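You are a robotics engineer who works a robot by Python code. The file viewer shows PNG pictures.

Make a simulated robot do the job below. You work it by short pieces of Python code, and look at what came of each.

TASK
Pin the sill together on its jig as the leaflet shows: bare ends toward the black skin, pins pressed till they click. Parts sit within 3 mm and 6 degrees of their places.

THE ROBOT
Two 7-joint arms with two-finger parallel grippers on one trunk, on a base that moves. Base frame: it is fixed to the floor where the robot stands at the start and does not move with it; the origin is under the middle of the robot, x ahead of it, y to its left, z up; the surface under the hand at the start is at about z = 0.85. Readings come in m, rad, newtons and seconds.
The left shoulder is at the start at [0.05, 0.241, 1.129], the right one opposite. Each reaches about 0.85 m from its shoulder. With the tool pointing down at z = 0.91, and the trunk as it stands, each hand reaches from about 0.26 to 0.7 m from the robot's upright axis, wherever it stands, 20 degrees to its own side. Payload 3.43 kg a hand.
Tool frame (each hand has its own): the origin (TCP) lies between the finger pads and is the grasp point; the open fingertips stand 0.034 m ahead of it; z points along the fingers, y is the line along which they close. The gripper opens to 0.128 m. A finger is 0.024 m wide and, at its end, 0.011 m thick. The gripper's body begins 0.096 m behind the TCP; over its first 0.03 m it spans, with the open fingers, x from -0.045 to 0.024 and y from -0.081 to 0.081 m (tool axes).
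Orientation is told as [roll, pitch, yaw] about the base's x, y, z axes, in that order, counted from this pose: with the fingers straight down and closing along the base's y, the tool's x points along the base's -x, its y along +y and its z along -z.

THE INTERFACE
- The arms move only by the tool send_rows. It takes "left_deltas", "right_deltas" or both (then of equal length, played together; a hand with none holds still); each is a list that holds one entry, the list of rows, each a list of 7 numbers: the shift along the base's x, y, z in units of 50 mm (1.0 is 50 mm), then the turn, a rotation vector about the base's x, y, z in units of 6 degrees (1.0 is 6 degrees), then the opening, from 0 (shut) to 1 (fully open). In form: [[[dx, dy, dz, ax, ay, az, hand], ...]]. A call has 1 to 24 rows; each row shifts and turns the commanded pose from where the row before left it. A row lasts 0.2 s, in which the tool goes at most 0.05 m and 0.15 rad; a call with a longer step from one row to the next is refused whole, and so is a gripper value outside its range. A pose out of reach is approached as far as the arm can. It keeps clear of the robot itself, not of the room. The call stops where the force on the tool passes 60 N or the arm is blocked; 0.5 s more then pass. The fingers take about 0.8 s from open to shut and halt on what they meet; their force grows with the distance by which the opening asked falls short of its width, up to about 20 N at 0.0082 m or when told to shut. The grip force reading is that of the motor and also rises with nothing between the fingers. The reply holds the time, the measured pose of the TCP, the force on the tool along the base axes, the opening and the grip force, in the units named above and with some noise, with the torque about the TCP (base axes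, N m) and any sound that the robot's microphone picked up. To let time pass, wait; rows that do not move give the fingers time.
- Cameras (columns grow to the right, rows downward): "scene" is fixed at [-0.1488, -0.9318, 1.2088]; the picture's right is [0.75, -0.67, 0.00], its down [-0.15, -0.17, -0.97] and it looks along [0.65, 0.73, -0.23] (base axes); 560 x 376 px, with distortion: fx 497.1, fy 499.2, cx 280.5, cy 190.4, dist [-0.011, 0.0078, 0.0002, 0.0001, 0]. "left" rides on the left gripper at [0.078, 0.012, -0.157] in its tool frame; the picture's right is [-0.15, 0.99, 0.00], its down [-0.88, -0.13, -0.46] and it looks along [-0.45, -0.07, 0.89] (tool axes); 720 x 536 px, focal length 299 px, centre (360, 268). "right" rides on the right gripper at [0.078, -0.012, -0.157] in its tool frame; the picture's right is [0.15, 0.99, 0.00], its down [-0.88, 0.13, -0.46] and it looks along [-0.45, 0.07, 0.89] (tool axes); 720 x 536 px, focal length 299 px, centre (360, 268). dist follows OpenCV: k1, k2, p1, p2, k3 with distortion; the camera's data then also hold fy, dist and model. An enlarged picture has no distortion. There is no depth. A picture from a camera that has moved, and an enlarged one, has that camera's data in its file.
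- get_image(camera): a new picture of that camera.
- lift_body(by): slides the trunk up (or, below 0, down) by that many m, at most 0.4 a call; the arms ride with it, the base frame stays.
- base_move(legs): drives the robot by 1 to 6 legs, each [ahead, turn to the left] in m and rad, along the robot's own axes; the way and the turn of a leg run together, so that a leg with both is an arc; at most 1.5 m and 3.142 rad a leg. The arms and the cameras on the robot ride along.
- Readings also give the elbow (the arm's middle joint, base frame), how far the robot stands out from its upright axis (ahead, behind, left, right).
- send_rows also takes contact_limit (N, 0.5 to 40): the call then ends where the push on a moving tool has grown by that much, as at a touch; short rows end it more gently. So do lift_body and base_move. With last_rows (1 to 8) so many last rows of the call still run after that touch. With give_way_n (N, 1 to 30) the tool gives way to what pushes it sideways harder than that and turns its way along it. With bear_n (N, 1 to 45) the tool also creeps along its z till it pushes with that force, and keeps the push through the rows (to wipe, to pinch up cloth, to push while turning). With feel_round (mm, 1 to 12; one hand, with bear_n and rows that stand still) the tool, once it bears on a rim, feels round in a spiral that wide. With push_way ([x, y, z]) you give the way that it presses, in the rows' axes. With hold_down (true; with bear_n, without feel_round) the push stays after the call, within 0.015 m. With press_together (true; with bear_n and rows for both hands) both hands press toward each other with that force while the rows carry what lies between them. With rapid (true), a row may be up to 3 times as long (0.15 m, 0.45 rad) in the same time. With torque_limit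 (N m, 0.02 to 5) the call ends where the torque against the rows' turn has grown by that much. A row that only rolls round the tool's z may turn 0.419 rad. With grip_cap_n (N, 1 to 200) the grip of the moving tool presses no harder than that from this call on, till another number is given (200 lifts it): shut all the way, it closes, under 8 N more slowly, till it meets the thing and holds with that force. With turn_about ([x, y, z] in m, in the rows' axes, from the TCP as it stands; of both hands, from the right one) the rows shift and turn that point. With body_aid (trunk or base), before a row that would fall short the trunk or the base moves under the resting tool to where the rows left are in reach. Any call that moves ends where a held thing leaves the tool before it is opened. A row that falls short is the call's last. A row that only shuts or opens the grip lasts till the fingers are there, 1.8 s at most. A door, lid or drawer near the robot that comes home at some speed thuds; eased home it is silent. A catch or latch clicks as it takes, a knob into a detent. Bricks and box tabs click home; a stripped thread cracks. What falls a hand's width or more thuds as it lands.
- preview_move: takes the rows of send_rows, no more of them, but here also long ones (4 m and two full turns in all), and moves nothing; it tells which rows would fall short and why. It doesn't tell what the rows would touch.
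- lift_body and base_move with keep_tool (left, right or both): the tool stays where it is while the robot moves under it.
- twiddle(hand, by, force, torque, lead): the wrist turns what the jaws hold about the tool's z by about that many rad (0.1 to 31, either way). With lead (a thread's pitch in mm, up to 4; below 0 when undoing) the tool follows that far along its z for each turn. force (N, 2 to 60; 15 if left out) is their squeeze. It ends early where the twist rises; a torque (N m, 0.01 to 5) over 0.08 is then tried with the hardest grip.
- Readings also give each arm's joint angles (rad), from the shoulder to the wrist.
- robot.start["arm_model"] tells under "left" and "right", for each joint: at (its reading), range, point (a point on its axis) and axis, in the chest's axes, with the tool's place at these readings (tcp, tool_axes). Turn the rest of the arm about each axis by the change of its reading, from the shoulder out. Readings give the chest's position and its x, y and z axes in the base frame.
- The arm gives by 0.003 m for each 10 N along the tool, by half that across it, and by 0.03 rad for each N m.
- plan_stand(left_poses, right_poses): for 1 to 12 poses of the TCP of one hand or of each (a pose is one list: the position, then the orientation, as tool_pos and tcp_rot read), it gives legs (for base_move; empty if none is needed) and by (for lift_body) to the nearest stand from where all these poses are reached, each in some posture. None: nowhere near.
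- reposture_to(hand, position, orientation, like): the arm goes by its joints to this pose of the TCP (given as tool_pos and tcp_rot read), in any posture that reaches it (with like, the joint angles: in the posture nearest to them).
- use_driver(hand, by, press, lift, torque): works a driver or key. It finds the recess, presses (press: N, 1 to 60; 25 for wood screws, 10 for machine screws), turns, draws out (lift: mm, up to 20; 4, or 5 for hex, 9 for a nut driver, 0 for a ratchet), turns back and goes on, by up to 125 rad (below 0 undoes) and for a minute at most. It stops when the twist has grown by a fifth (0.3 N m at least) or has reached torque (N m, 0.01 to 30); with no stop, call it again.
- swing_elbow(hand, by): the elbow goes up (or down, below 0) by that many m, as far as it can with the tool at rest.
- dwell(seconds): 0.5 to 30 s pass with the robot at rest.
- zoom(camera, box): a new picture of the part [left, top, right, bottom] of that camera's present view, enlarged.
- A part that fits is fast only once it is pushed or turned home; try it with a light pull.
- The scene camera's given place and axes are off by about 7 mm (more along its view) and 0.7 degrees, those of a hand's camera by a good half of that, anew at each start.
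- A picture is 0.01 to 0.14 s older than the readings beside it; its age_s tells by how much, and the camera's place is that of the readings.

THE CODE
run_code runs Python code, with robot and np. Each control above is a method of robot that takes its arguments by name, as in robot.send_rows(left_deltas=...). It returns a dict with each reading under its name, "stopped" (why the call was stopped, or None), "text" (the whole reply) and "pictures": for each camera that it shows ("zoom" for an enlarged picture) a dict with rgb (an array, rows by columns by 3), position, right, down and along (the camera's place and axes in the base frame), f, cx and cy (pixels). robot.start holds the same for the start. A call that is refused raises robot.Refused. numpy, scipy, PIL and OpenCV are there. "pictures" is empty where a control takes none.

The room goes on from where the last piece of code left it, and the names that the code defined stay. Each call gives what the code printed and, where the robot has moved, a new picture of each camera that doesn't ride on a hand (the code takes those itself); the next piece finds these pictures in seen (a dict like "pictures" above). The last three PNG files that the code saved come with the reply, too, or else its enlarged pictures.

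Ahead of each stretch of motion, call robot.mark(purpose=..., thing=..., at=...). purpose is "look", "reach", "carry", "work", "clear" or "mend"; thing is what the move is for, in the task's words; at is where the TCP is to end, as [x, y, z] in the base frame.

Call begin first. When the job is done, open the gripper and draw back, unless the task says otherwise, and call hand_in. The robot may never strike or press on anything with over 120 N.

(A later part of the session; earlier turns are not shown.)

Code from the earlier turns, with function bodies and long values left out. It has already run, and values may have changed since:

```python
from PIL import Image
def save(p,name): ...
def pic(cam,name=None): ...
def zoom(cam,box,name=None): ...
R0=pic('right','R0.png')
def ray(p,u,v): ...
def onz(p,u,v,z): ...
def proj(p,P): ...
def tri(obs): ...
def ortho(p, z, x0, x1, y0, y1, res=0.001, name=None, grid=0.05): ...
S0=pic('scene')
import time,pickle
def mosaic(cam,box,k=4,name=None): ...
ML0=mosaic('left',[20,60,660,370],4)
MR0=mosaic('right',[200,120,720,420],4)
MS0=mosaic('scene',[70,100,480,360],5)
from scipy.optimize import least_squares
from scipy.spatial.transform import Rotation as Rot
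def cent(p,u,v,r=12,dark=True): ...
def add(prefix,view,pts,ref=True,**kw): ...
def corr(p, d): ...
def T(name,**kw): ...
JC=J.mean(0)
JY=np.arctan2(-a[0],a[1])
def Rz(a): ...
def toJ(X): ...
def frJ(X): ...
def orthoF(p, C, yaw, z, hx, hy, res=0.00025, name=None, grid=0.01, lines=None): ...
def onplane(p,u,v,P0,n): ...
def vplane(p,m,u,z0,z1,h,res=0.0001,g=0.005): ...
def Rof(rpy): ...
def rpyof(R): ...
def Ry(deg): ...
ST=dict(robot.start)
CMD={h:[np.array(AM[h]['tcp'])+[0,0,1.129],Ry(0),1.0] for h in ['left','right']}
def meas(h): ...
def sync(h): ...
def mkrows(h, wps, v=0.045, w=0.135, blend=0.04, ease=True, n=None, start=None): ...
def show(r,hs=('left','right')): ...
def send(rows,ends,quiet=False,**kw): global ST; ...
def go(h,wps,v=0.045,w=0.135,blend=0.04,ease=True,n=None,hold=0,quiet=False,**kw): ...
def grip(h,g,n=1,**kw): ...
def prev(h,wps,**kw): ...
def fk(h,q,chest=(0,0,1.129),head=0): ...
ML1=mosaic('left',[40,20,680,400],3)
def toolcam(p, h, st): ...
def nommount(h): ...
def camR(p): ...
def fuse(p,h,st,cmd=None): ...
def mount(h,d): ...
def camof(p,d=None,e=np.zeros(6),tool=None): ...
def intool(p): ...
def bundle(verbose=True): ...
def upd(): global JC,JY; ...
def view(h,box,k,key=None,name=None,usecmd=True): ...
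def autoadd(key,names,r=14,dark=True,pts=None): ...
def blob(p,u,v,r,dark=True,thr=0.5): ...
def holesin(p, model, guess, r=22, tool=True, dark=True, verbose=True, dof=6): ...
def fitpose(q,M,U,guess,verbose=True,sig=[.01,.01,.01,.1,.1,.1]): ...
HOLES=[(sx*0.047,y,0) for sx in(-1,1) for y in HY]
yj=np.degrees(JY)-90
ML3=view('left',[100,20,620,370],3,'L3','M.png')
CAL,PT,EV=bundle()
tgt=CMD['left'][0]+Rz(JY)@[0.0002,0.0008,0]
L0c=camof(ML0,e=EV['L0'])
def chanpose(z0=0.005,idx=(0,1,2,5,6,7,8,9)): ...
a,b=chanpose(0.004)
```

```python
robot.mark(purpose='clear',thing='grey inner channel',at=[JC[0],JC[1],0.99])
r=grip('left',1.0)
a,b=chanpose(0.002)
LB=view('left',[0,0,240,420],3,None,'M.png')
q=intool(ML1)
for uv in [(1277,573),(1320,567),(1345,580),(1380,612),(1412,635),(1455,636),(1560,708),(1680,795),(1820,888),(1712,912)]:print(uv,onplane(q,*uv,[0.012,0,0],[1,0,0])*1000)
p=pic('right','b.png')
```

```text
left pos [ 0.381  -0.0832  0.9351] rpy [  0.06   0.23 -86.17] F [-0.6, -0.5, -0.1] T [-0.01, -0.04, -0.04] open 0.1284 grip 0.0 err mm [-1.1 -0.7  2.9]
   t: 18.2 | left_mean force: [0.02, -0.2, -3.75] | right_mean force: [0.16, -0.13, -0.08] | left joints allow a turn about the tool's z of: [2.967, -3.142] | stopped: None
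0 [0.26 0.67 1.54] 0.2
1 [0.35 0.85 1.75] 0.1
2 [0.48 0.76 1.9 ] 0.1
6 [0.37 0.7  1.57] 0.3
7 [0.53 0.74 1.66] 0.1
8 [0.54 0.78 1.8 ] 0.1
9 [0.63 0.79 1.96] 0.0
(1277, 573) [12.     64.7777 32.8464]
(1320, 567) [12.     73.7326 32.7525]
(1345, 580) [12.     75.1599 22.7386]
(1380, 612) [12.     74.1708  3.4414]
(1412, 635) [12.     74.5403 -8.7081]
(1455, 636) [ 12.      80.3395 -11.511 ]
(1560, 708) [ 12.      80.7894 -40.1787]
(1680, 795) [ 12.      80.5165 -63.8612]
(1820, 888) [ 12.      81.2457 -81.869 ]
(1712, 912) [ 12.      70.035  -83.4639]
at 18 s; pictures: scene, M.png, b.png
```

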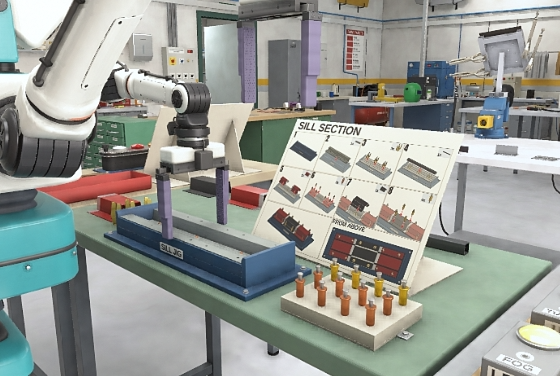

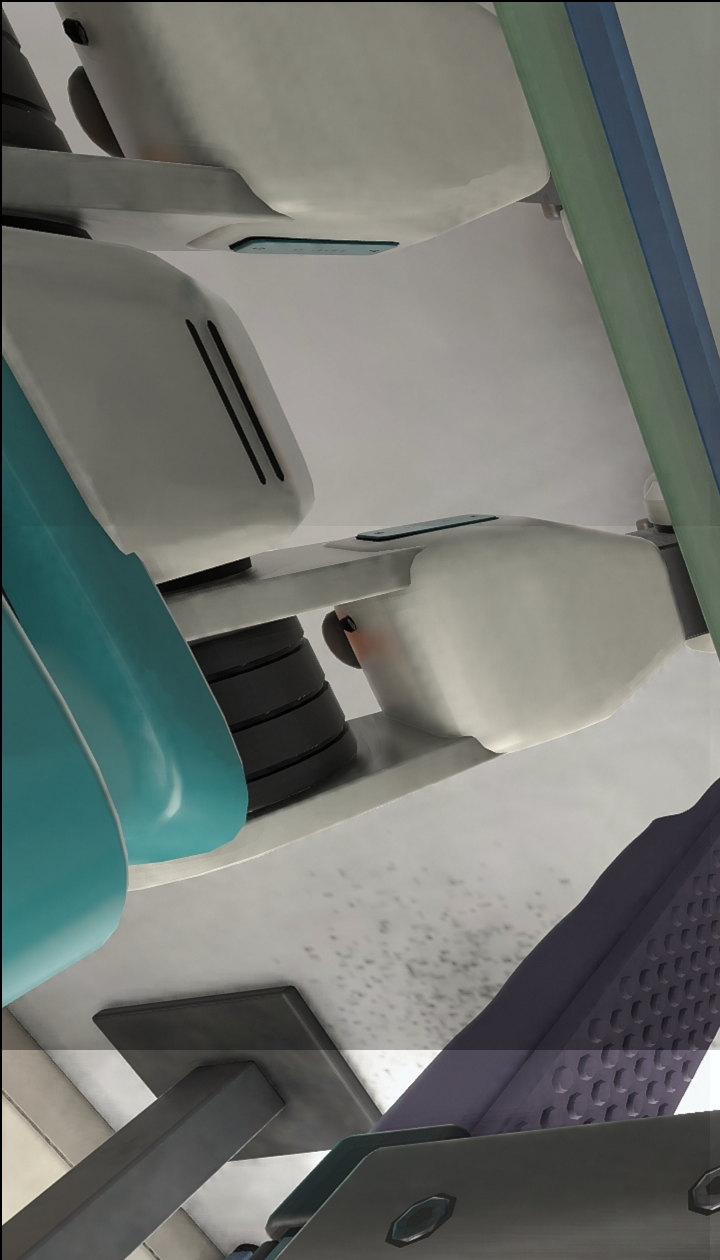

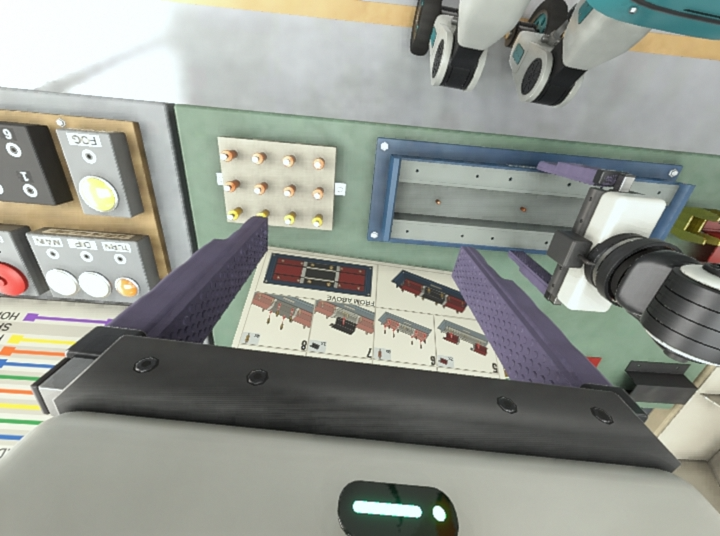

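```python
qb=camof(LB);q1=camof(ML1,e=EV['L1']);q3=camof(ML3)
for n,a,b in [('slit',(188,320),(146,759)),('slit',(264,484),(181,835)),('slit2',(210,321),(159,751)),('slit2',(281,480),(190,826)),('teal notch',(130,553),(118,925)),('teal corner',(246,815),(158,1035)),('thigh',(500,753),(322,950)),('thigh in',(412,560),(272,845)),('plate',(358,538),(234,806)),('plateL',(230,247),(93,487))]:
    print(n,*tri([(qb,*a),(q1,*b)]))
S0f=camof(dict(S0,cam='scene'));R0f=dict(R0);fuse(R0f,'right',robot.start);R0f=camof(R0f)
print('bolt',tri([(S0f,60,266),(R0f,633,9)]))
for uv in [(78,235),(78,270),(72,205),(60,290),(33,330),(38,370)]:print(uv,onplane(S0f,*uv,[0,-0.12,0],[0,1,0]))
print('knee',tri([(L0c,1130,68),(camof(ML3),372,400)]))
print('leg foot',onz(qb,290,988,0.01),onz(qb,95,1015,0.01))
z=zoom('scene',[0,220,230,376],'z1.png')
```

```text
slit [0.0323 0.0303 0.6841] [array([-0.1, -0. ]), array([ 0., -0.])]
slit [ 0.0297 -0.0316  0.6818] [array([-0.7, -0. ]), array([ 0.4, -0.1])]
slit2 [0.0314 0.0302 0.6725] [array([1. , 0.1]), array([-0.6,  0. ])]
slit2 [ 0.0278 -0.0312  0.6705] [array([-1.4, -0.1]), array([ 0.9, -0.1])]
teal notch [ 0.047  -0.0451  0.7654] [array([ 7.2, -0.3]), array([-3.8,  1. ])]
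teal corner [ 0.0125 -0.157   0.7461] [array([ 1.4, -0.2]), array([-0.8,  0.3])]
thigh [ 0.04   -0.1852  0.6217] [array([0.6, 0. ]), array([-0.4,  0. ])]
thigh in [ 0.0399 -0.0761  0.6274] [array([1.3, 0.1]), array([-0.9,  0.1])]
plate [-0.0207 -0.0691  0.5802] [array([-0.1, -0. ]), array([ 0.1, -0. ])]
plateL [-0.2951  0.1229  0.267 ] [array([-35.8,  -9.7]), array([27.,  4.])]
bolt (array([ 0.1183, -0.0459,  0.8802]), [array([0.6, 0.3]), array([ 1.1, -0.9])])
(78, 235) [ 0.1283 -0.12    0.9545]
(78, 270) [ 0.1229 -0.12    0.8939]
(72, 205) [ 0.1232 -0.12    1.007 ]
(60, 290) [ 0.0908 -0.12    0.8674]
(33, 330) [ 0.043  -0.12    0.8122]
(38, 370) [ 0.0433 -0.12    0.7399]
knee (array([ 0.2377, -0.0581,  0.8206]), [array([68.7,  6.1]), array([ 0.6, 81.4])])
leg foot [-0.8689 -0.7684  0.01  ] [-1.1905 -0.7941  0.01  ]
at 18 s; pictures: z1.png
```

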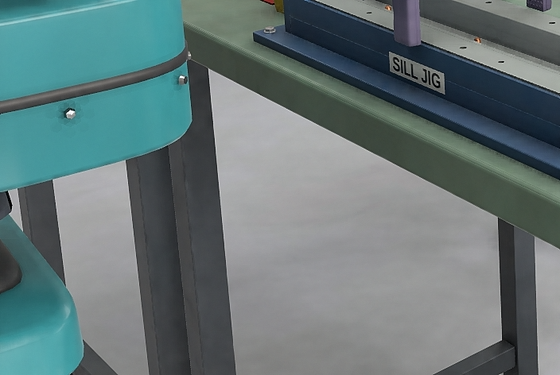

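```python
CMD['left'][0]=CMD['left'][0]+[-0.0005,0,0.002]
def forkpose(pre):
    t=[PT[pre+str(i)] for i in range(4)];a=t[2]+t[3]-t[0]-t[1]
    return np.mean(t,0),np.degrees(np.arctan2(a[1],a[0]))
F1,y1=forkpose('f1t');F2,y2=forkpose('f2t');print(F1,y1,F2,y2)
c=CMD['left'][0]
wp=[([c[0],c[1],0.985],),([F1[0],F1[1],0.985],Ry(y1),0.33),([F1[0],F1[1],0.955],)]
prev('left',wp+[([F1[0],F1[1],0.8885],)])
robot.mark(purpose='reach',thing='first yellow fork',at=[F1[0],F1[1],0.8885])
r=go('left',wp,blend=0.03)
ML5=view('left',[200,60,560,370],3,'L5','M.png')
```

```text
[0.3634 0.2224 0.909 ] 3.6582104053350304 [0.4445 0.2088 0.9093] -12.092264528262186
6 every row is in reach
left pos [0.3641 0.2224 0.9539] rpy [-0.17 -0.11  3.95] F [0.6, 0.0, -0.2] T [0.01, -0.02, -0.02] open 0.0425 grip 0.0 err mm [ 0.7  0.  -1.1]
   t: 21.5 | left joints allow a turn about the tool's z of: [4.189, -1.745] | stopped: None
at 21 s; pictures: scene, M.png
```

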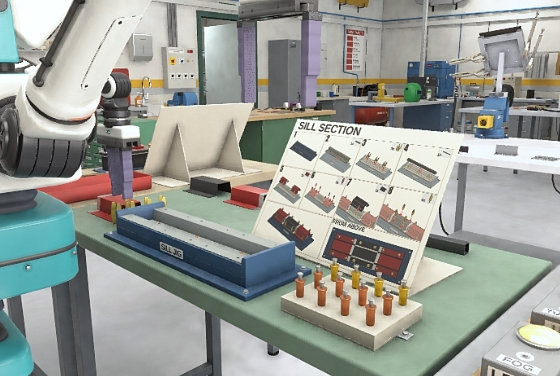

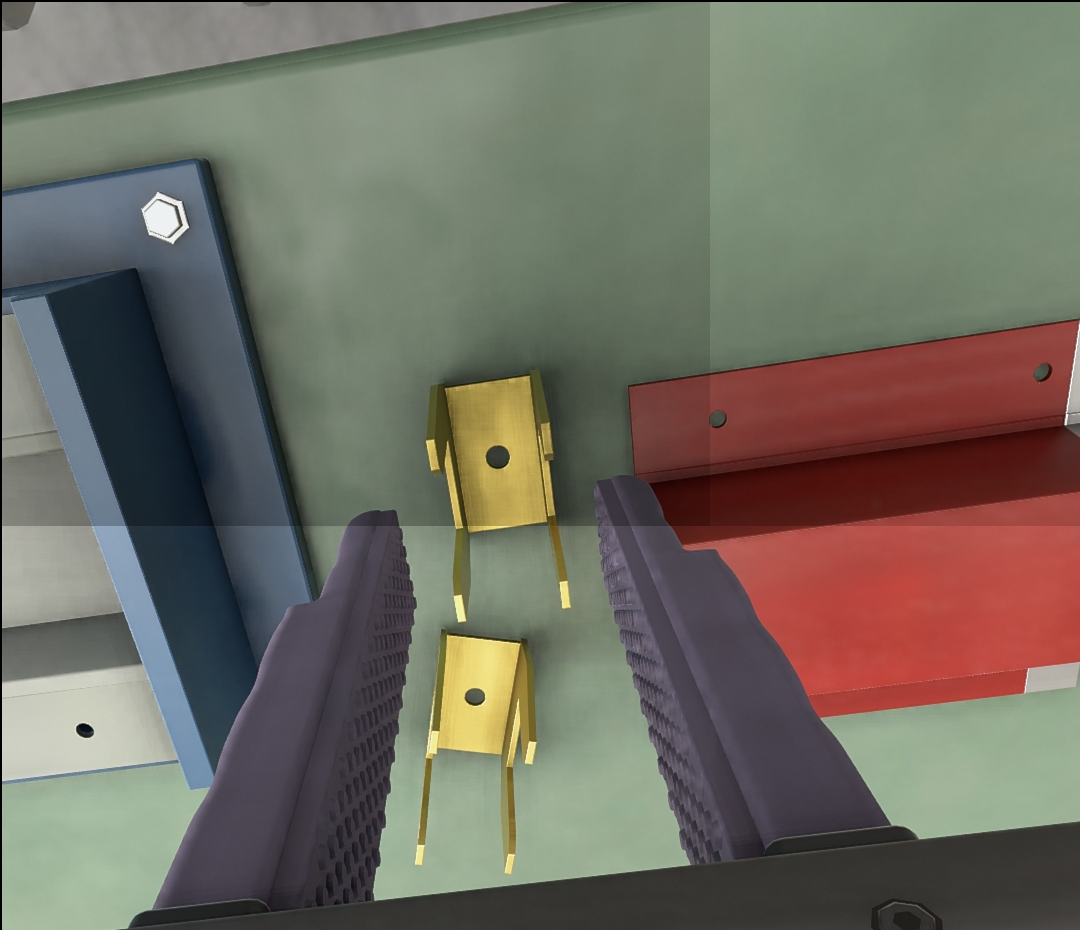

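```python
add('f1h','L5',[(497.5,457)],False);add('f1t','L5',[(547,441),(432,455),(565,594),(460,608)],False);add('f2t','L5',[(531,752),(433,742),(510,864),(420,855)],False);add('jb','L5',[None,None,(162,217)],False)
CAL,PT,EV=bundle();upd()
F1,y1=forkpose('f1t');F2,y2=forkpose('f2t');print(F1,y1,F2,y2,PT['f1h0'])
assert np.linalg.norm(F1[:2]-CMD['left'][0][:2])<0.003
r=go('left',[([F1[0],F1[1],0.8892],Ry(3.7))],v=0.025)
r=grip('left',0.0)
ML6=view('left',[300,140,440,290],5,None,'M.png')
```

```text
rms 0.2840020354489156 1.1860709534086027 finger [-0.0004 -0.0004  0.0011] ft res [-0.4633  1.7769  0.404  -0.3658 -0.612   1.7193 -0.3127 -1.6115  0.3264 -1.6797  0.117   2.3315 -0.3795 -0.8185  0.0334 -0.6449]
{'left': array([-0.0056,  0.0004,  0.0044, -0.0017,  0.0021, -0.0005]), 'right': array([-0.0026, -0.0017,  0.0015,  0.0063, -0.0002, -0.004 ]), 'scene': array([-0.0017, -0.0005, -0.0076,  0.0048,  0.0069,  0.0011])}
{'L0': array([ 0. , -0. , -0.1, -0.1, -0.4, -0.6]), 'R0': array([ 0.1,  0. ,  0. , -0.4,  0.1,  0.2]), 'S0': array([ 0.,  0., -0.,  0.,  0., -0.]), 'L1': array([ 0.3, -0.1, -0.4, -0.3,  0.3,  0.2]), 'L2': array([ 0. , -0.1,  0.4,  0.4, -0.8,  1.1]), 'L3': array([-0.2,  0.2,  0. ,  0.1,  0.1, -0.2]), 'R3': array([ 0.1, -0.1,  0.1,  0.5,  0.1, -0.2]), 'S3': array([-0., -0., -0., -0., -0.,  0.]), 'L5': array([-0.4,  0.1,  0. , -0. ,  0.3, -0.6])}
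jig [ 0.3813 -0.0839  0.9002] 3.8717926814922192 0.36990518243492343 [0.8997 0.9005 0.9001 0.9005]
[0.3636 0.2224 0.9094] 3.906761066644062 [0.4447 0.2089 0.9096] -11.862522889741532 [0.3635 0.2224 0.8524]
left pos [0.3635 0.2234 0.8888] rpy [-0.06  0.    3.78] F [1.1, 0.7, 0.4] T [0.0, -0.01, 0.04] open 0.0425 grip 0.0 err mm [-0.1  1.  -0.4]
   t: 22.6 | left joints allow a turn about the tool's z of: [4.189, -1.745] | stopped: None
left pos [0.3635 0.2233 0.8892] rpy [-0.06  0.    3.78] F [0.3, 0.0, -0.9] T [-0.02, -0.01, 0.01] open 0.0272 grip 20.3 err mm [-0.1  0.9  0. ]
   t: 23.9 | left_mean force: [-0.01, 0.03, -0.04] | right_mean force: [-0.03, 0.13, -0.03] | left joints allow a turn about the tool's z of: [4.189, -1.745] | stopped: None
at 24 s; pictures: scene, M.png
```

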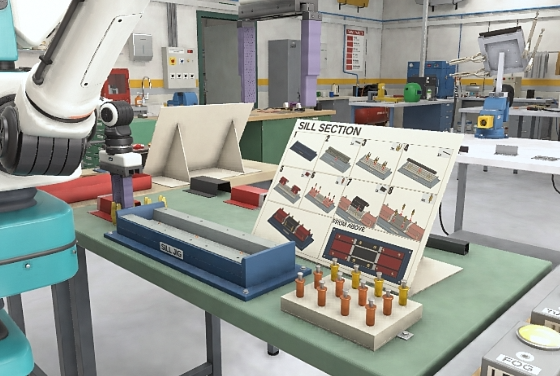

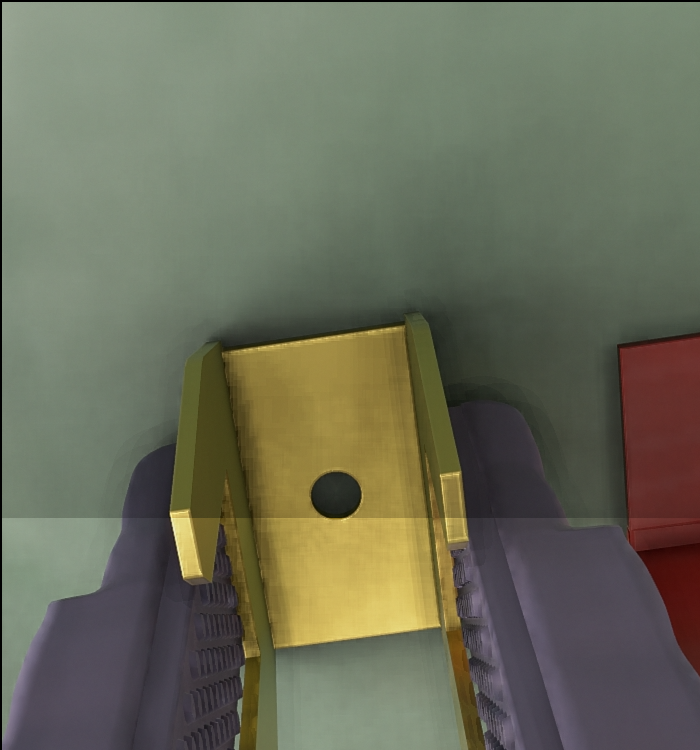

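```python
q=intool(ML6);hz=0.8890-0.8524
hole=onz(q,336,494.5,hz);print('hole in tool',hole*1000)
CH=np.array([0.0005,0.00075,0])   # the channel's offset in the jig
def stud(y):return frJ(CH+[0,y,0])
yJ=np.degrees(JY)
s=stud(0.14)-Ry(yJ)@[hole[0],hole[1],0]
robot.mark(purpose='carry',thing='first yellow fork',at=[s[0],s[1],0.915])
c=CMD['left'][0]
r=go('left',[([c[0],c[1],0.985],),([s[0],s[1],0.985],Ry(yJ)),([s[0],s[1],0.942],)],v=0.035,blend=0.03)
ML7=view('left',[230,20,510,330],4,None,'M.png')
```

```text
hole in tool [ 0.9868  0.1157 36.6   ]
left pos [0.3733 0.0566 0.9407] rpy [-0.06  0.11  3.78] F [0.4, -0.7, -0.8] T [-0.03, 0.0, 0.0] open 0.0272 grip 20.1 err mm [ 0.   0.1 -1.3]
   t: 26.5 | left joints allow a turn about the tool's z of: [4.538, -2.094] | stopped: None
at 27 s; pictures: scene, M.png
```

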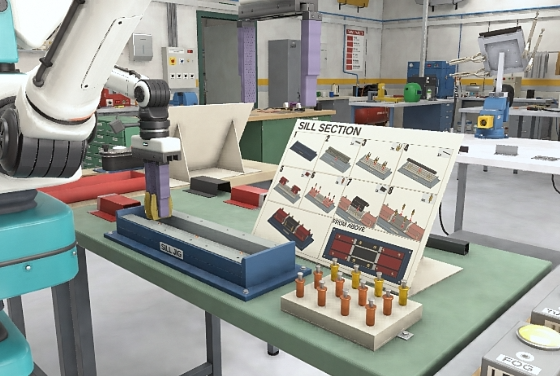

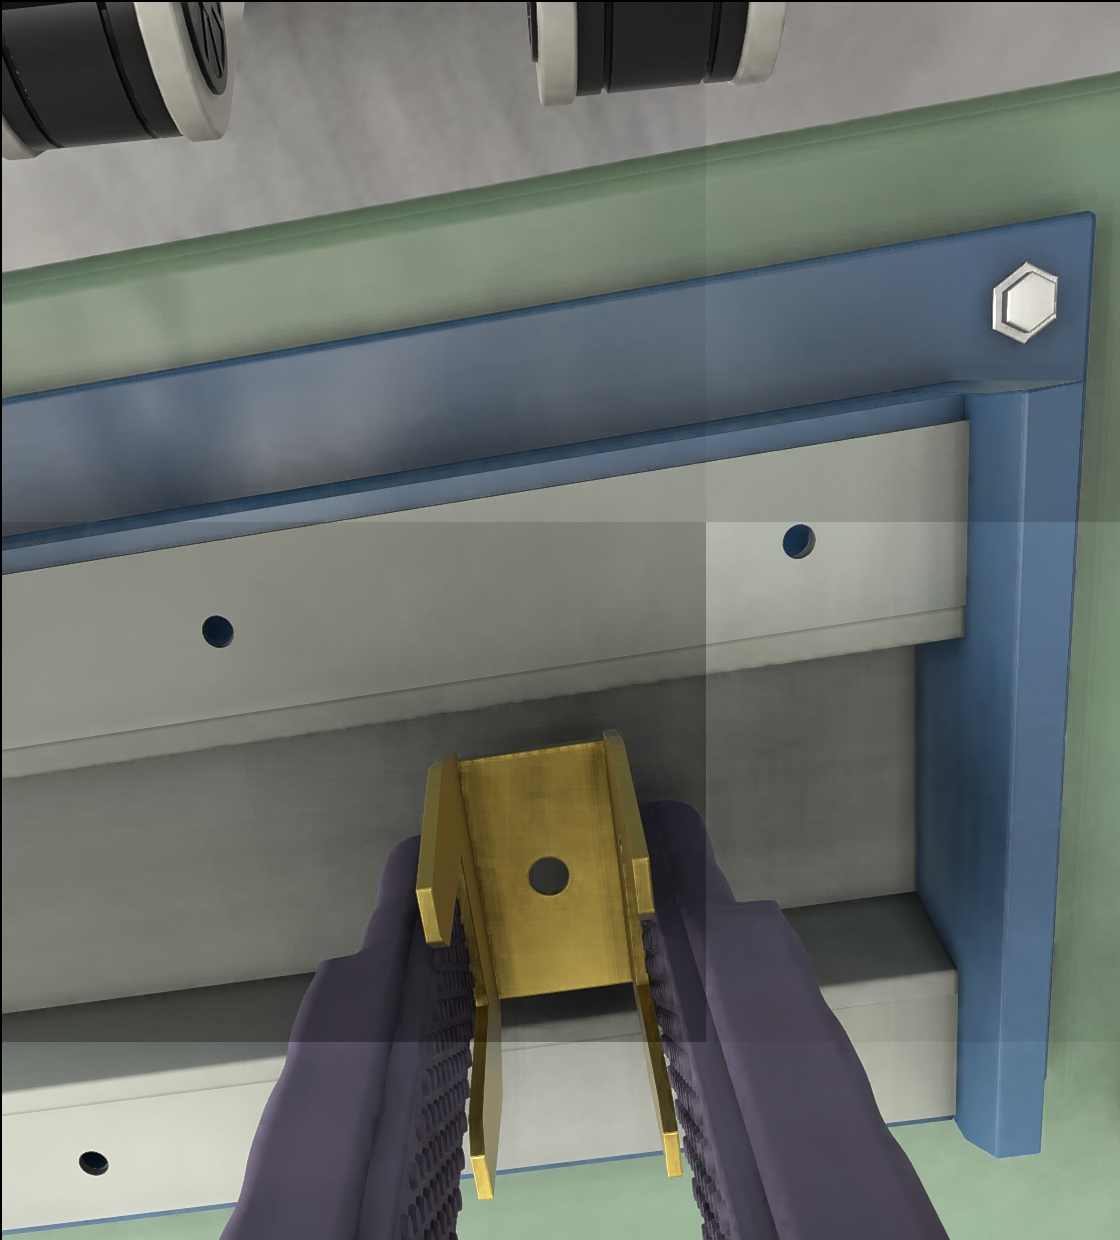

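```python
def locate(p,W,U,sp=0.004,sr=0.0015,verbose=True):
    W=np.array(W);U=np.array(U)
    f=lambda e:np.r_[((proj(camof(p,e=e),W)-U)/0.7).ravel(),e/np.array([sp]*3+[sr]*3)]
    s=least_squares(f,np.zeros(6),x_scale=0.001);e=s.x
    P,R_=p['tool'];P=P+e[:3];R_=Rot.from_rotvec(e[3:]).as_matrix()@R_
    if verbose:print(len(W),'pts; res',np.round(s.fun[:-6]*.7,1),'e',np.round(e*1000,1),'true-cmd',np.round((P-CMD[p['cam']][0])*1000,1),'rpy',np.round(np.degrees(rpyof(R_)),2))
    return P,R_
def chole(i,z=0.002):return frJ(CH+np.array(HOLES[i])+[0,0,z])
def autoloc(p,W,r=30,**kw):
    q=camof(p);H,Wd=p['rgb'].shape[:2];A=[];U=[]
    for X in W:
        u,v=proj(q,X)
        if r+2<u<Wd-r-2 and r+2<v<H-r-2:
            c=blob(p,u,v,r,thr=0.4)
            if c:A.append(X);U.append(c)
    print(np.round(U,1).tolist())
    return locate(p,A,U,**kw)
P,R_=locate(ML7,[chole(4),chole(5),chole(10)],[(218,631.5),(799,541),(94,1163)])
hole=onz(intool(ML7),548.5,876,hz);print(hole*1000)
d=stud(0.14)-(P+R_@hole);print('to stud',d*1000)
c=CMD['left'][0]+[d[0],d[1],0]
zt=c[2]+(JC[2]+0.002-0.026+0.002-(P+R_@hole)[2]);print(zt)
assert np.hypot(*d[:2])<0.003
r=go('left',[([c[0],c[1],0.932],),([c[0],c[1],zt-0.001],)],v=0.005,contact_limit=4)
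z=zoom('left',[330,205,420,272],'z1.png')
```

```text
3 pts; res [-80.1 -46.8 -12.9  43.8 114.    3.6] e [  2.9  13.4 -22.1  -0.8  64.5 148.4] true-cmd [  3.1  13.4 -23. ] rpy [ 0.43  3.8  12.41]
[ 0.9222  0.0552 36.6   ]
to stud [ -0.7496 -12.9753  17.6468]
0.937646790310528
Traceback (most recent call last):
  File "code35", line 24, in <module>
    assert np.hypot(*d[:2])<0.003
           ^^^^^^^^^^^^^^^^^^^^^^
AssertionError
at 27 s; pictures: none, as the robot has not moved
```

```python
for i in [3,4,5,9,10,11]:print(i,proj(camof(ML7),chole(i)))
P,R_=autoloc(ML7,[chole(i) for i in range(12)])
d=stud(0.14)-(P+R_@hole);print('to stud',d*1000)
c=CMD['left'][0]+[d[0],d[1],0]
zt=c[2]+(JC[2]+0.002-0.026+0.002-(P+R_@hole)[2]);print(zt)
assert np.hypot(*d[:2])<0.003
r=go('left',[([c[0],c[1],0.932],),([c[0],c[1],zt-0.001],)],v=0.005,contact_limit=4)
z=zoom('left',[330,205,420,272],'z1.png')
```

```text
3 [-82.3644 679.4695]
4 [222.7462 631.7975]
5 [800.3847 541.5444]
9 [  98.5417 1161.1315]
10 [ 349.9845 1129.2873]
11 [ 821.5766 1069.5621]
[[217.4, 631.2], [798.7, 541.1], [93.1, 1162.9]]
3 pts; res [ 0.   0.  -0.1 -0.2  0.1  0.2] e [ 0.3  0.6 -1.1 -0.2 -0.1  0.9] true-cmd [ 0.5  0.6 -2. ] rpy [-0.06  0.13  3.94]
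to stud [-0.4441 -0.4669 -3.2362]
0.9167638437590551
left pos [0.3729 0.0574 0.9164] rpy [-0.06  0.    3.78] F [-0.8, 0.2, 1.1] T [0.01, -0.02, -0.01] open 0.0272 grip 19.7 err mm [0.1 1.4 0.6]
   t: 28.3 | left joints allow a turn about the tool's z of: [4.538, -1.92] | stopped: None
at 28 s; pictures: scene, z1.png
```

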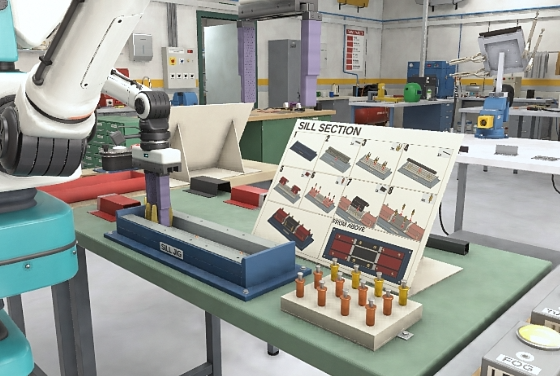

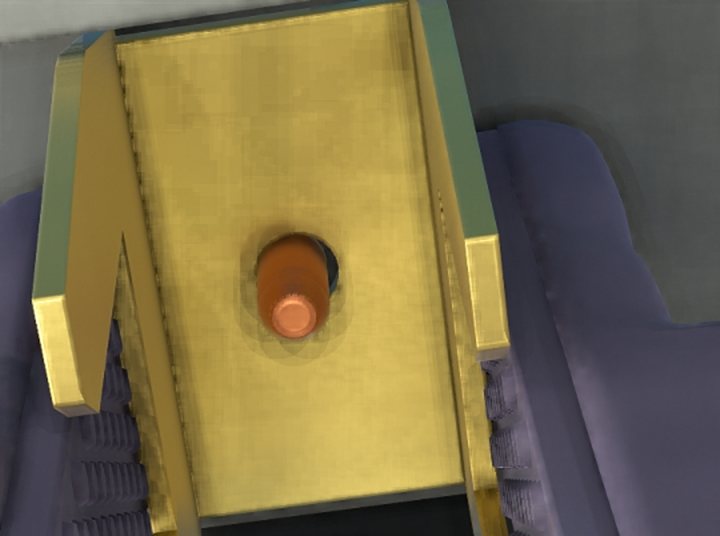

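```python
p=view('left',[230,20,510,330],3)
P,R_=autoloc(p,[chole(i) for i in range(12)],r=26);print('fork bottom',(P+R_@hole)[2]-0.002)
robot.mark(purpose='clear',thing='first yellow fork',at=[P[0],P[1],0.99])
r=grip('left',0.33)
c=CMD['left'][0]
robot.mark(purpose='reach',thing='second yellow fork',at=[F2[0],F2[1],0.889])
r=go('left',[([c[0],c[1],0.995],),([F2[0],F2[1],0.995],Ry(y2)),([F2[0],F2[1],0.955],),([F2[0],F2[1]-0.0004,0.8897],)],v=0.04,blend=0.025)
p=view('left',[300,140,440,290],5,None,'M.png')
```

```text
[[133.1, 499.6], [626.9, 423.6]]
2 pts; res [ 0.   0.1 -0.  -0.1] e [ 0.6  0.4 -0.4 -0.  -0.   0.3] true-cmd [0.7 1.1 0. ] rpy [-0.09  0.05  3.9 ]
fork bottom 0.8771716130577687
left pos [0.3724 0.056  0.9153] rpy [-0.06  0.    3.78] F [-0.1, -0.7, -0.8] T [0.02, -0.01, 0.0] open 0.0423 grip 0.1 err mm [-0.4 -0.  -0.5]
   t: 29.1 | left_mean force: [-0.39, 0.26, 0.97] | right_mean force: [-0.39, 0.09, 0.23] | left joints allow a turn about the tool's z of: [4.538, -1.92] | stopped: None
left pos [0.4442 0.2087 0.8903] rpy [ -0.11   0.17 -11.63] F [-0.4, 0.2, -0.5] T [0.01, 0.0, 0.02] open 0.0423 grip 0.1 err mm [-0.5  0.2  0.6]
   t: 31.7 | left joints allow a turn about the tool's z of: [3.84, -2.269] | stopped: None
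at 32 s; pictures: scene, M.png
```

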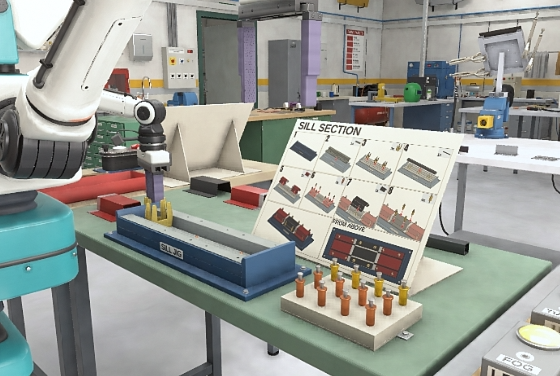

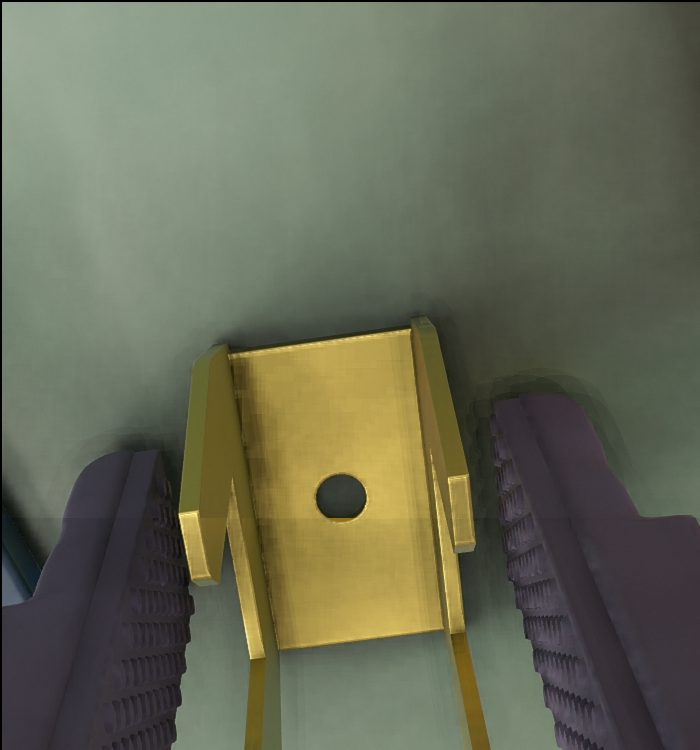

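```python
r=grip('left',0.0)
p=view('left',[300,140,440,290],5)
hz=0.8897-0.8524
c0=blob(p,338,496,45);hole=onz(intool(p),*c0,hz);print(c0,hole*1000)
s=stud(-0.14)-Ry(yJ)@[hole[0],hole[1],0]
robot.mark(purpose='carry',thing='second yellow fork',at=[s[0],s[1],0.916])
c=CMD['left'][0]
r=go('left',[([c[0],c[1],1.0],),([s[0],s[1],1.0],Ry(yJ)),([s[0],s[1],0.942],)],v=0.04,blend=0.03)
p=view('left',[200,60,560,340],3,None,'M.png')
P,R_=autoloc(p,[chole(i) for i in range(12)],r=24)
hole=onz(intool(p),*blob(p,(367-200)*3,(239-60)*3,24),hz);d=stud(-0.14)-(P+R_@hole);print(hole*1000,'to stud',d*1000)
```

```text
left pos [0.4441 0.2085 0.8905] rpy [ -0.23   0.17 -11.63] F [0.9, -0.2, 0.6] T [0.01, 0.0, 0.02] open 0.0271 grip 19.5 err mm [-0.6 -0.   0.8]
   t: 32.7 | left_mean force: [-0.06, 0.08, -0.13] | right_mean force: [0.02, 0.13, 0.39] | left joints allow a turn about the tool's z of: [3.84, -2.269] | stopped: None
(np.float64(336.2708446866485), np.float64(496.9128065395096)) [ 0.3533  0.0816 37.3   ]
left pos [ 0.3996 -0.1533  0.9985] rpy [ 0.   -0.11  1.43] F [-0.2, 0.3, -0.6] T [0.01, 0.0, -0.01] open 0.0271 grip 19.9 err mm [ 8.  69.6 56.5]
   t: 35.9 | left hand out of reach, approached as far as the arm can: row 14 (row 14: the arm would meet the robot's body; short by 0.039 m and 0.017 rad) | left joints allow a turn about the tool's z of: [4.363, 0.0] | stopped: None
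[]
Traceback (most recent call last):
  File "code35", line 18, in autoloc
    return locate(p,A,U,**kw)
  File "code35", line 5, in locate
    s=least_squares(f,np.zeros(6),x_scale=0.001);e=s.x
  File "code35", line 4, in <lambda>
    f=lambda e:np.r_[((proj(camof(p,e=e),W)-U)/0.7).ravel(),e/np.array([sp]*3+[sr]*3)]
                       ~~~~^^^^^^^^^^^^^^^^
  File "code6", line 10, in proj
    P=np.asarray(P,float)-np.array(p['position'])
      ~~~~~~~~~~~~~~~~~~~^~~~~~~~~~~~~~~~~~~~~~~~
ValueError: operands could not be broadcast together with shapes (0,) (3,)
at 36 s; pictures: scene, M.png
```

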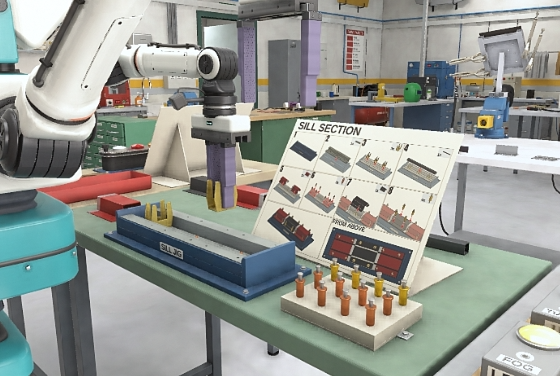

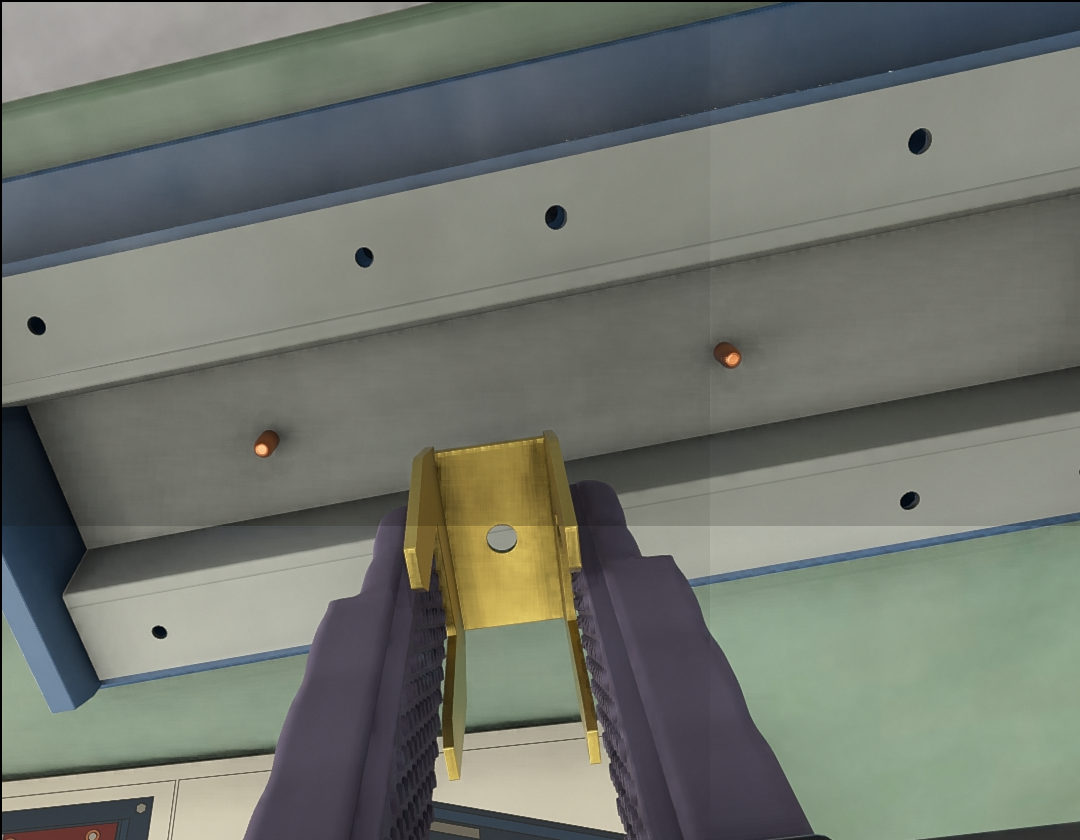

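```python
print(r['text'])
fuse(p,'left',ST)
P,R_=autoloc(p,[chole(i) for i in range(12)],r=24)
CMD['left']=[P,R_,0.0]
rows,_,_=mkrows('left',[([s[0],s[1],0.97],Ry(yJ)),([s[0],s[1],0.916],)],v=0.03,ease=False)
print(robot.preview_move(left_deltas=[rows])['text'])
rr,_,_=mkrows('right',[([0.40,-0.50,1.15],)],v=0.12,ease=False,n=2)
rows2=[[0,0,0,0,0,0,0]]*2+rows;rr=rr+[[0,0,0,0,0,0,1]]*len(rows)
print(robot.preview_move(left_deltas=[rows2],right_deltas=[rr])['text'])
print(fk('left',ST['left_joint angles'])[0],fk('right',ST['right_joint angles'])[0])
```

```text
t: 35.9
left_tool_pos: [0.3996, -0.1533, 0.9985]
left_tcp_rot: [0.0, -0.002, 0.025]
left_ft_force: [-0.2, 0.3, -0.6]
left_wrist_torque: [0.01, 0.0, -0.01]
left_opening: 0.0271
left_grasp_force: 19.9
left_joint angles: [1.977, -0.279, -1.714, 1.126, 2.033, -1.518, 1.389]
left_elbow: [0.3194, 0.1354, 1.242]
left hand out of reach, approached as far as the arm can: row 14 (row 14: the arm would meet the robot's body; short by 0.039 m and 0.017 rad)
right_tool_pos: [0.3692, -0.3492, 1.2043]
right_tcp_rot: [0.001, 0.0, 0.0]
right_ft_force: [1.1, -0.4, -0.2]
right_wrist_torque: [-0.01, 0.01, -0.04]
right_opening: 0.128
right_grasp_force: 0.1
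right_joint angles: [-0.166, 2.342, 0.607, 1.574, -0.775, 1.84, -2.714]
right_elbow: [0.1055, -0.454, 1.3427]
left joints allow a turn about the tool's z of: [4.363, 0.0]
trunk travel left (down, up): [-0.3, 0.101]
robot x, y, heading: [-0.0008, 0.0014, 0.003]
stands out: [0.444, 0.28, 0.304, 0.528]
chest position: [0.0013, 0.0005, 1.1283]
chest axes: [[1.0, 0.0001, 0.0], [-0.0001, 1.0, -0.0003], [0.0, 0.0003, 1.0]]
[[36.2, 325.2], [363.8, 256.8], [555.5, 216.9], [919.6, 141.0], [159.0, 631.8], [909.3, 500.1]]
6 pts; res [-0.3  0.2  0.2  0.1  0.2 -0.1  0.  -0.1  0.2  0.  -0.3 -0.2] e [-0.2  0.4 -0.6 -0.5  0.3  0.7] true-cmd [ 8.1 69.6 56.1] rpy [-0.   -0.08  1.53]
left hand would fall short: row 1, 2, 3 (row 1: the arm would meet the robot's body; short by 0.025 m and 0.017 rad; no clear posture reaches the last pose from here; it does with the tool turned by [-0.262, -0.017, 0.0] rad about the base axes; with body_aid the robot looks for a place from which the rows are in reach)
left hand would fall short: row 3, 4, 5, 6, 7 (row 3: the arm would meet the robot's body; short by 0.025 m and 0.017 rad; no clear posture reaches the last pose from here; it does with the tool turned by [-0.262, -0.017, 0.0] rad about the base axes; with body_aid the robot looks for a place from which the rows are in reach)
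[[ 0.05    0.1767  1.129 ]
 [ 0.05    0.2411  1.129 ]
 [ 0.1322  0.2155  1.1643]
 [ 0.3199  0.1368  1.242 ]
 [ 0.3572  0.0461  1.2459]
 [ 0.399  -0.1533  1.2353]
 [ 0.399  -0.1533  1.1803]
 [ 0.3991 -0.1534  0.9993]] [[ 0.05   -0.1768  1.129 ]
 [ 0.05   -0.2412  1.129 ]
 [ 0.0607 -0.3078  1.193 ]
 [ 0.1033 -0.4555  1.3475]
 [ 0.1899 -0.4314  1.3868]
 [ 0.3688 -0.3499  1.4408]
 [ 0.3688 -0.3498  1.3858]
 [ 0.3686 -0.3498  1.2048]]
at 36 s; pictures: scene
```

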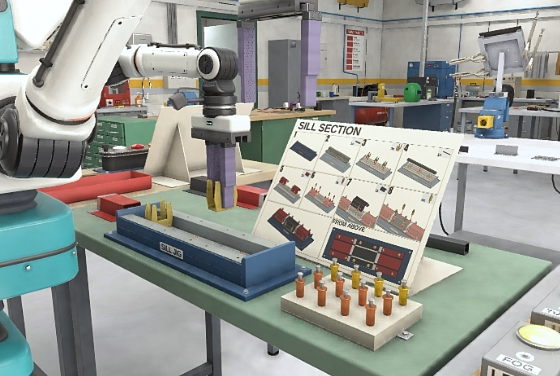

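```python
t0=time.time()
r=robot.plan_stand(left_poses=[[0.28,0.02,0.816,0,0,0.5]]);print(r['text'],{k:v for k,v in r.items() if k not in('text','pictures')},time.time()-t0)
S0c=camof(MS0);L0c=camof(ML0,e=EV['L0']);L1c=camof(ML1,e=EV['L1'])
ZT=0.8503
print('gusset tip',onz(S0c,1766,793,ZT+.003),'base corner',onz(S0c,1968,842,ZT+.003),onz(L0c,1323,1087,ZT+.003),'front',onz(L0c,1258,773,ZT+.003),onz(S0c,1690,985,ZT+.003))
print('tube -',onz(S0c,1973,776,ZT),onz(S0c,1995,762,ZT),onz(S0c,1977,719,ZT+.025),onz(S0c,1782,723,ZT))
print('tube +',onz(L0c,1384,1116,ZT),onz(L0c,1386,1148,ZT+.025),onz(L0c,1393,1173,ZT+.025),onz(L0c,1273,1137,ZT))
print('fork3 hole',onz(L1c,1290,922,ZT+.002),[onz(L1c,*uv,ZT+.002) for uv in[(1258,896),(1308,882),(1321,949)]])
```

```text
legs: []
by: 0.0 {'stopped': None, 'legs': [], 'by': 0.0} 0.33203959465026855
gusset tip [ 0.6997 -0.4252  0.8533] base corner [ 0.7106 -0.5068  0.8533] [ 0.7149 -0.0853  0.8533] front [ 0.5231 -0.0856  0.8533] [ 0.5216 -0.5082  0.8533]
tube - [ 0.7884 -0.4679  0.8503] [ 0.8113 -0.4656  0.8503] [ 0.788  -0.4676  0.8753] [ 0.789  -0.3774  0.8503]
tube + [ 0.7427 -0.0552  0.8503] [ 0.7436 -0.0548  0.8753] [ 0.7619 -0.0534  0.8753] [ 0.7485 -0.1196  0.8503]
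fork3 hole [0.7442 0.0269 0.8523] [array([0.7257, 0.043 , 0.8523]), array([0.749 , 0.0515, 0.8523]), array([0.7629, 0.0097, 0.8523])]
at 36 s; pictures: scene
```

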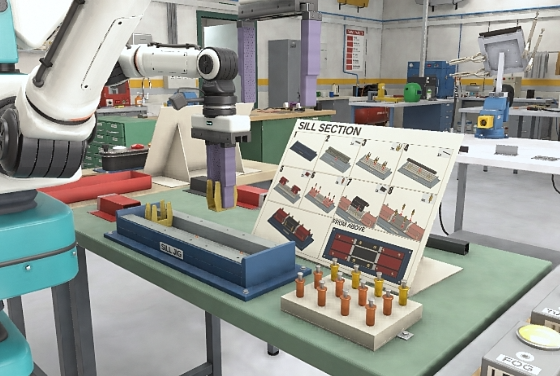

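```python
def ok(h,p,R_):
    r=robot.plan_stand(**{h+'_poses':[[*map(float,p),*map(float,rpyof(R_))]]})
    return r.get('legs')==[] and r.get('by')==0
t0=time.time()
for z,yaw in [(0.816,25),(0.85,-65),(0.916,25)]:
    print('z',z,'yaw',yaw,' y: .25 .. -.25')
    for x in [0.36,0.32,0.28,0.25,0.22,0.19]:
        print(x,''.join('#' if ok('left',[x,y,z],Ry(yaw)) else '.' for y in np.arange(0.25,-0.26,-0.05)))
print(time.time()-t0)
Image.new('RGB',(8,8)).save('n.png')
```

```text
z 0.816 yaw 25  y: .25 .. -.25
0.36 ########...
0.32 #########..
0.28 #########..
0.25 ..#######..
0.22 ...........
0.19 ...........
z 0.85 yaw -65  y: .25 .. -.25
0.36 ########...
0.32 #########..
0.28 #########..
0.25 ...######..
0.22 ....####...
0.19 ...........
z 0.916 yaw 25  y: .25 .. -.25
0.36 ########...
0.32 #########..
0.28 #########..
0.25 ...######..
0.22 ...........
0.19 ...........
69.43397402763367
at 36 s; pictures: scene, n.png
```

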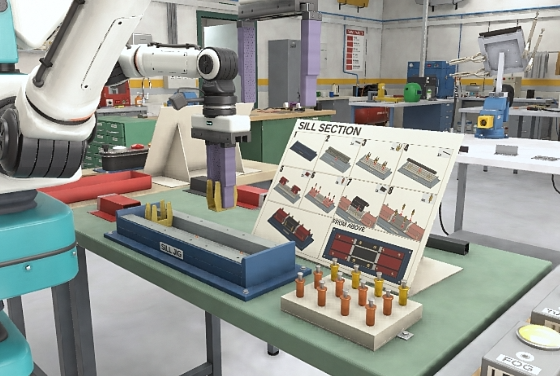

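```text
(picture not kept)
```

```python
robot.mark(purpose='carry',thing='second yellow fork',at=[s[0],s[1],0.916])
r=robot.lift_body(by=0.08,keep_tool='left');ST=r;show(r)
print(r['chest position'],r['stands out'])
if not r['stopped']:
    r=robot.base_move(legs=[[0.13,-0.384]],keep_tool='left');ST=r;print(r['text'])
p=view('left',[200,60,560,340],3,None,'M.png',usecmd=False)
P,R_=autoloc(p,[chole(i) for i in range(12)],r=30)
```

```text
left pos [ 0.3996 -0.1536  0.9983] rpy [ 0.   -0.11  1.32] F [0.4, 1.0, -1.5] T [0.0, -0.01, -0.01] open 0.0271 grip 20.0 err mm [-0.1 -0.4  0.2]
right pos [ 0.3686 -0.3492  1.284 ] rpy [0.11 0.   0.  ] F [0.3, 0.0, 0.0] T [-0.04, 0.01, 0.04] open 0.128 grip 0.1 err mm [ 0.   0.4 79.6]
   t: 37.8 | stopped: None
[0.0015, -0.0003, 1.2079] [0.444, 0.28, 0.304, 0.528]
t: 43.9
left_tool_pos: [0.395, -0.1532, 0.9985]
left_tcp_rot: [0.004, 0.005, 0.02]
left_ft_force: [0.2, 0.6, -1.4]
left_wrist_torque: [0.0, 0.04, -0.01]
left_opening: 0.0271
left_grasp_force: 20.2
left_joint angles: [2.018, 0.066, -1.878, 1.874, 1.946, -1.201, 2.004]
left_elbow: [0.4939, 0.1103, 1.3362]
right_tool_pos: [0.3424, -0.4635, 1.283]
right_tcp_rot: [0.0, 0.0, -0.317]
right_ft_force: [-0.5, 0.0, 0.1]
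right_wrist_torque: [0.0, -0.02, -0.01]
right_opening: 0.128
right_grasp_force: 0.1
right_joint angles: [-0.164, 2.34, 0.606, 1.576, -0.775, 1.84, -2.714]
right_elbow: [0.0565, -0.4798, 1.4266]
trunk travel left (down, up): [-0.379, 0.022]
robot x, y, heading: [0.1009, -0.0159, -0.316]
stands out: [0.414, 0.28, 0.306, 0.529]
chest position: [0.1005, -0.0154, 1.208]
chest axes: [[0.9499, -0.3126, 0.0], [0.3126, 0.9499, 0.0], [0.0, 0.0, 1.0]]
stops so far: 1
stopped in leg 1: the robot was blocked (the scanner: something stands in the base's way); the commanded pose is now the measured one
[[43.1, 341.0], [367.6, 271.6], [557.5, 230.9], [917.2, 153.7], [165.3, 643.1], [910.0, 508.0]]
6 pts; res [-0.2  0.1  0.1 -0.   0.   0.   0.1  0.   0.2  0.1 -0.2 -0.2] e [ 1.2 -0.4  0.1 -0.4  0.2  0.6] true-cmd [-3.1 -0.9  0.4] rpy [0.18 0.17 1.19]
at 44 s; pictures: scene, M.png
```

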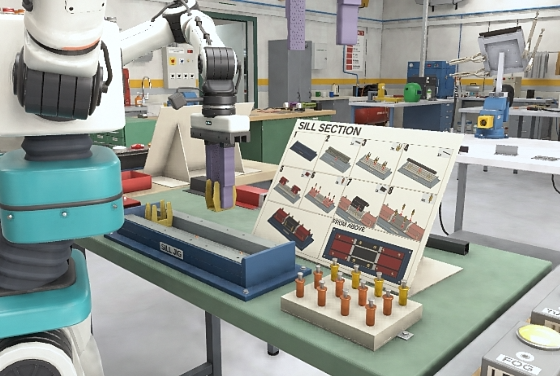

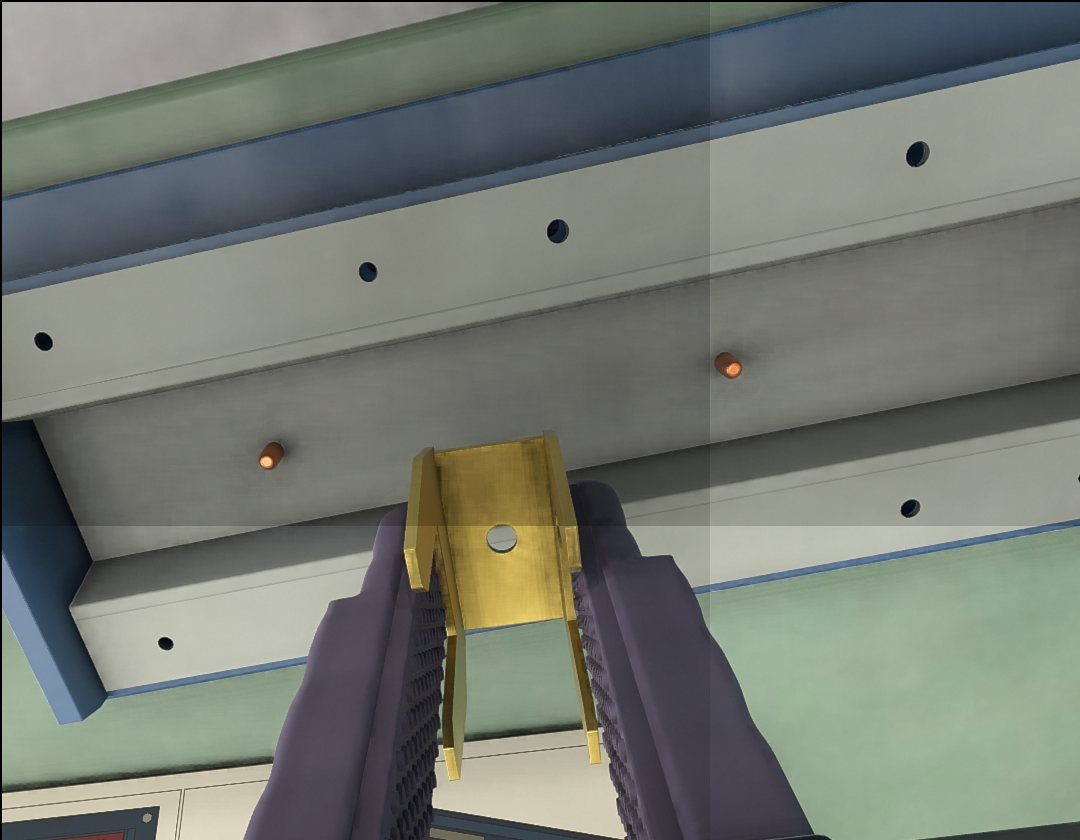

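```python
CMD['left']=[P*0.7+0.3*np.array(ST['left_tool_pos']),R_,0.0];sync('right')
def chk(h,wps,**kw):
    rows,_,_=mkrows(h,wps,v=0.06,w=0.2,ease=False,**kw)
    if len(rows)>24: rows,_,_=mkrows(h,wps,ease=False,n=24,**kw)
    t=robot.preview_move(**{h+'_deltas':[rows]})['text']
    if 'every row is in reach' not in t: raise RuntimeError(t)
wp=[([s[0],s[1],0.985],Ry(yJ)),([s[0],s[1],0.942],)]
chk('left',wp+[([s[0],s[1],0.914],)])
r=go('left',wp,v=0.03,blend=0.03)
p=view('left',[200,60,560,340],3,None,'M.png')
P,R_=autoloc(p,[chole(i) for i in range(12)],r=24)
hole=onz(intool(p),*blob(p,501,538,26),hz);d=stud(-0.14)-(P+R_@hole);print(hole*1000,'to stud',d*1000)
```

```text
left pos [ 0.3918 -0.2244  0.9419] rpy [0.06 0.06 3.72] F [0.3, 0.3, -1.5] T [-0.02, -0.01, 0.0] open 0.0271 grip 20.5 err mm [ 0.2 -1.5 -0.1]
   t: 45.5 | left joints allow a turn about the tool's z of: [5.061, -1.047] | stops so far: 1 | stopped: None
[[261.0, 356.0], [691.6, 288.5], [943.8, 248.8], [912.0, 656.6]]
4 pts; res [-0.3  0.3  0.4  0.   0.1 -0.  -0.2 -0.4] e [ 0.   0.4 -0.2 -0.5  0.5  0.4] true-cmd [ 0.2 -0.6 -0.2] rpy [0.03 0.12 3.83]
[ 0.3258  0.0439 37.3   ] to stud [-0.1315  0.6182 -4.3573]
at 46 s; pictures: scene, M.png
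```

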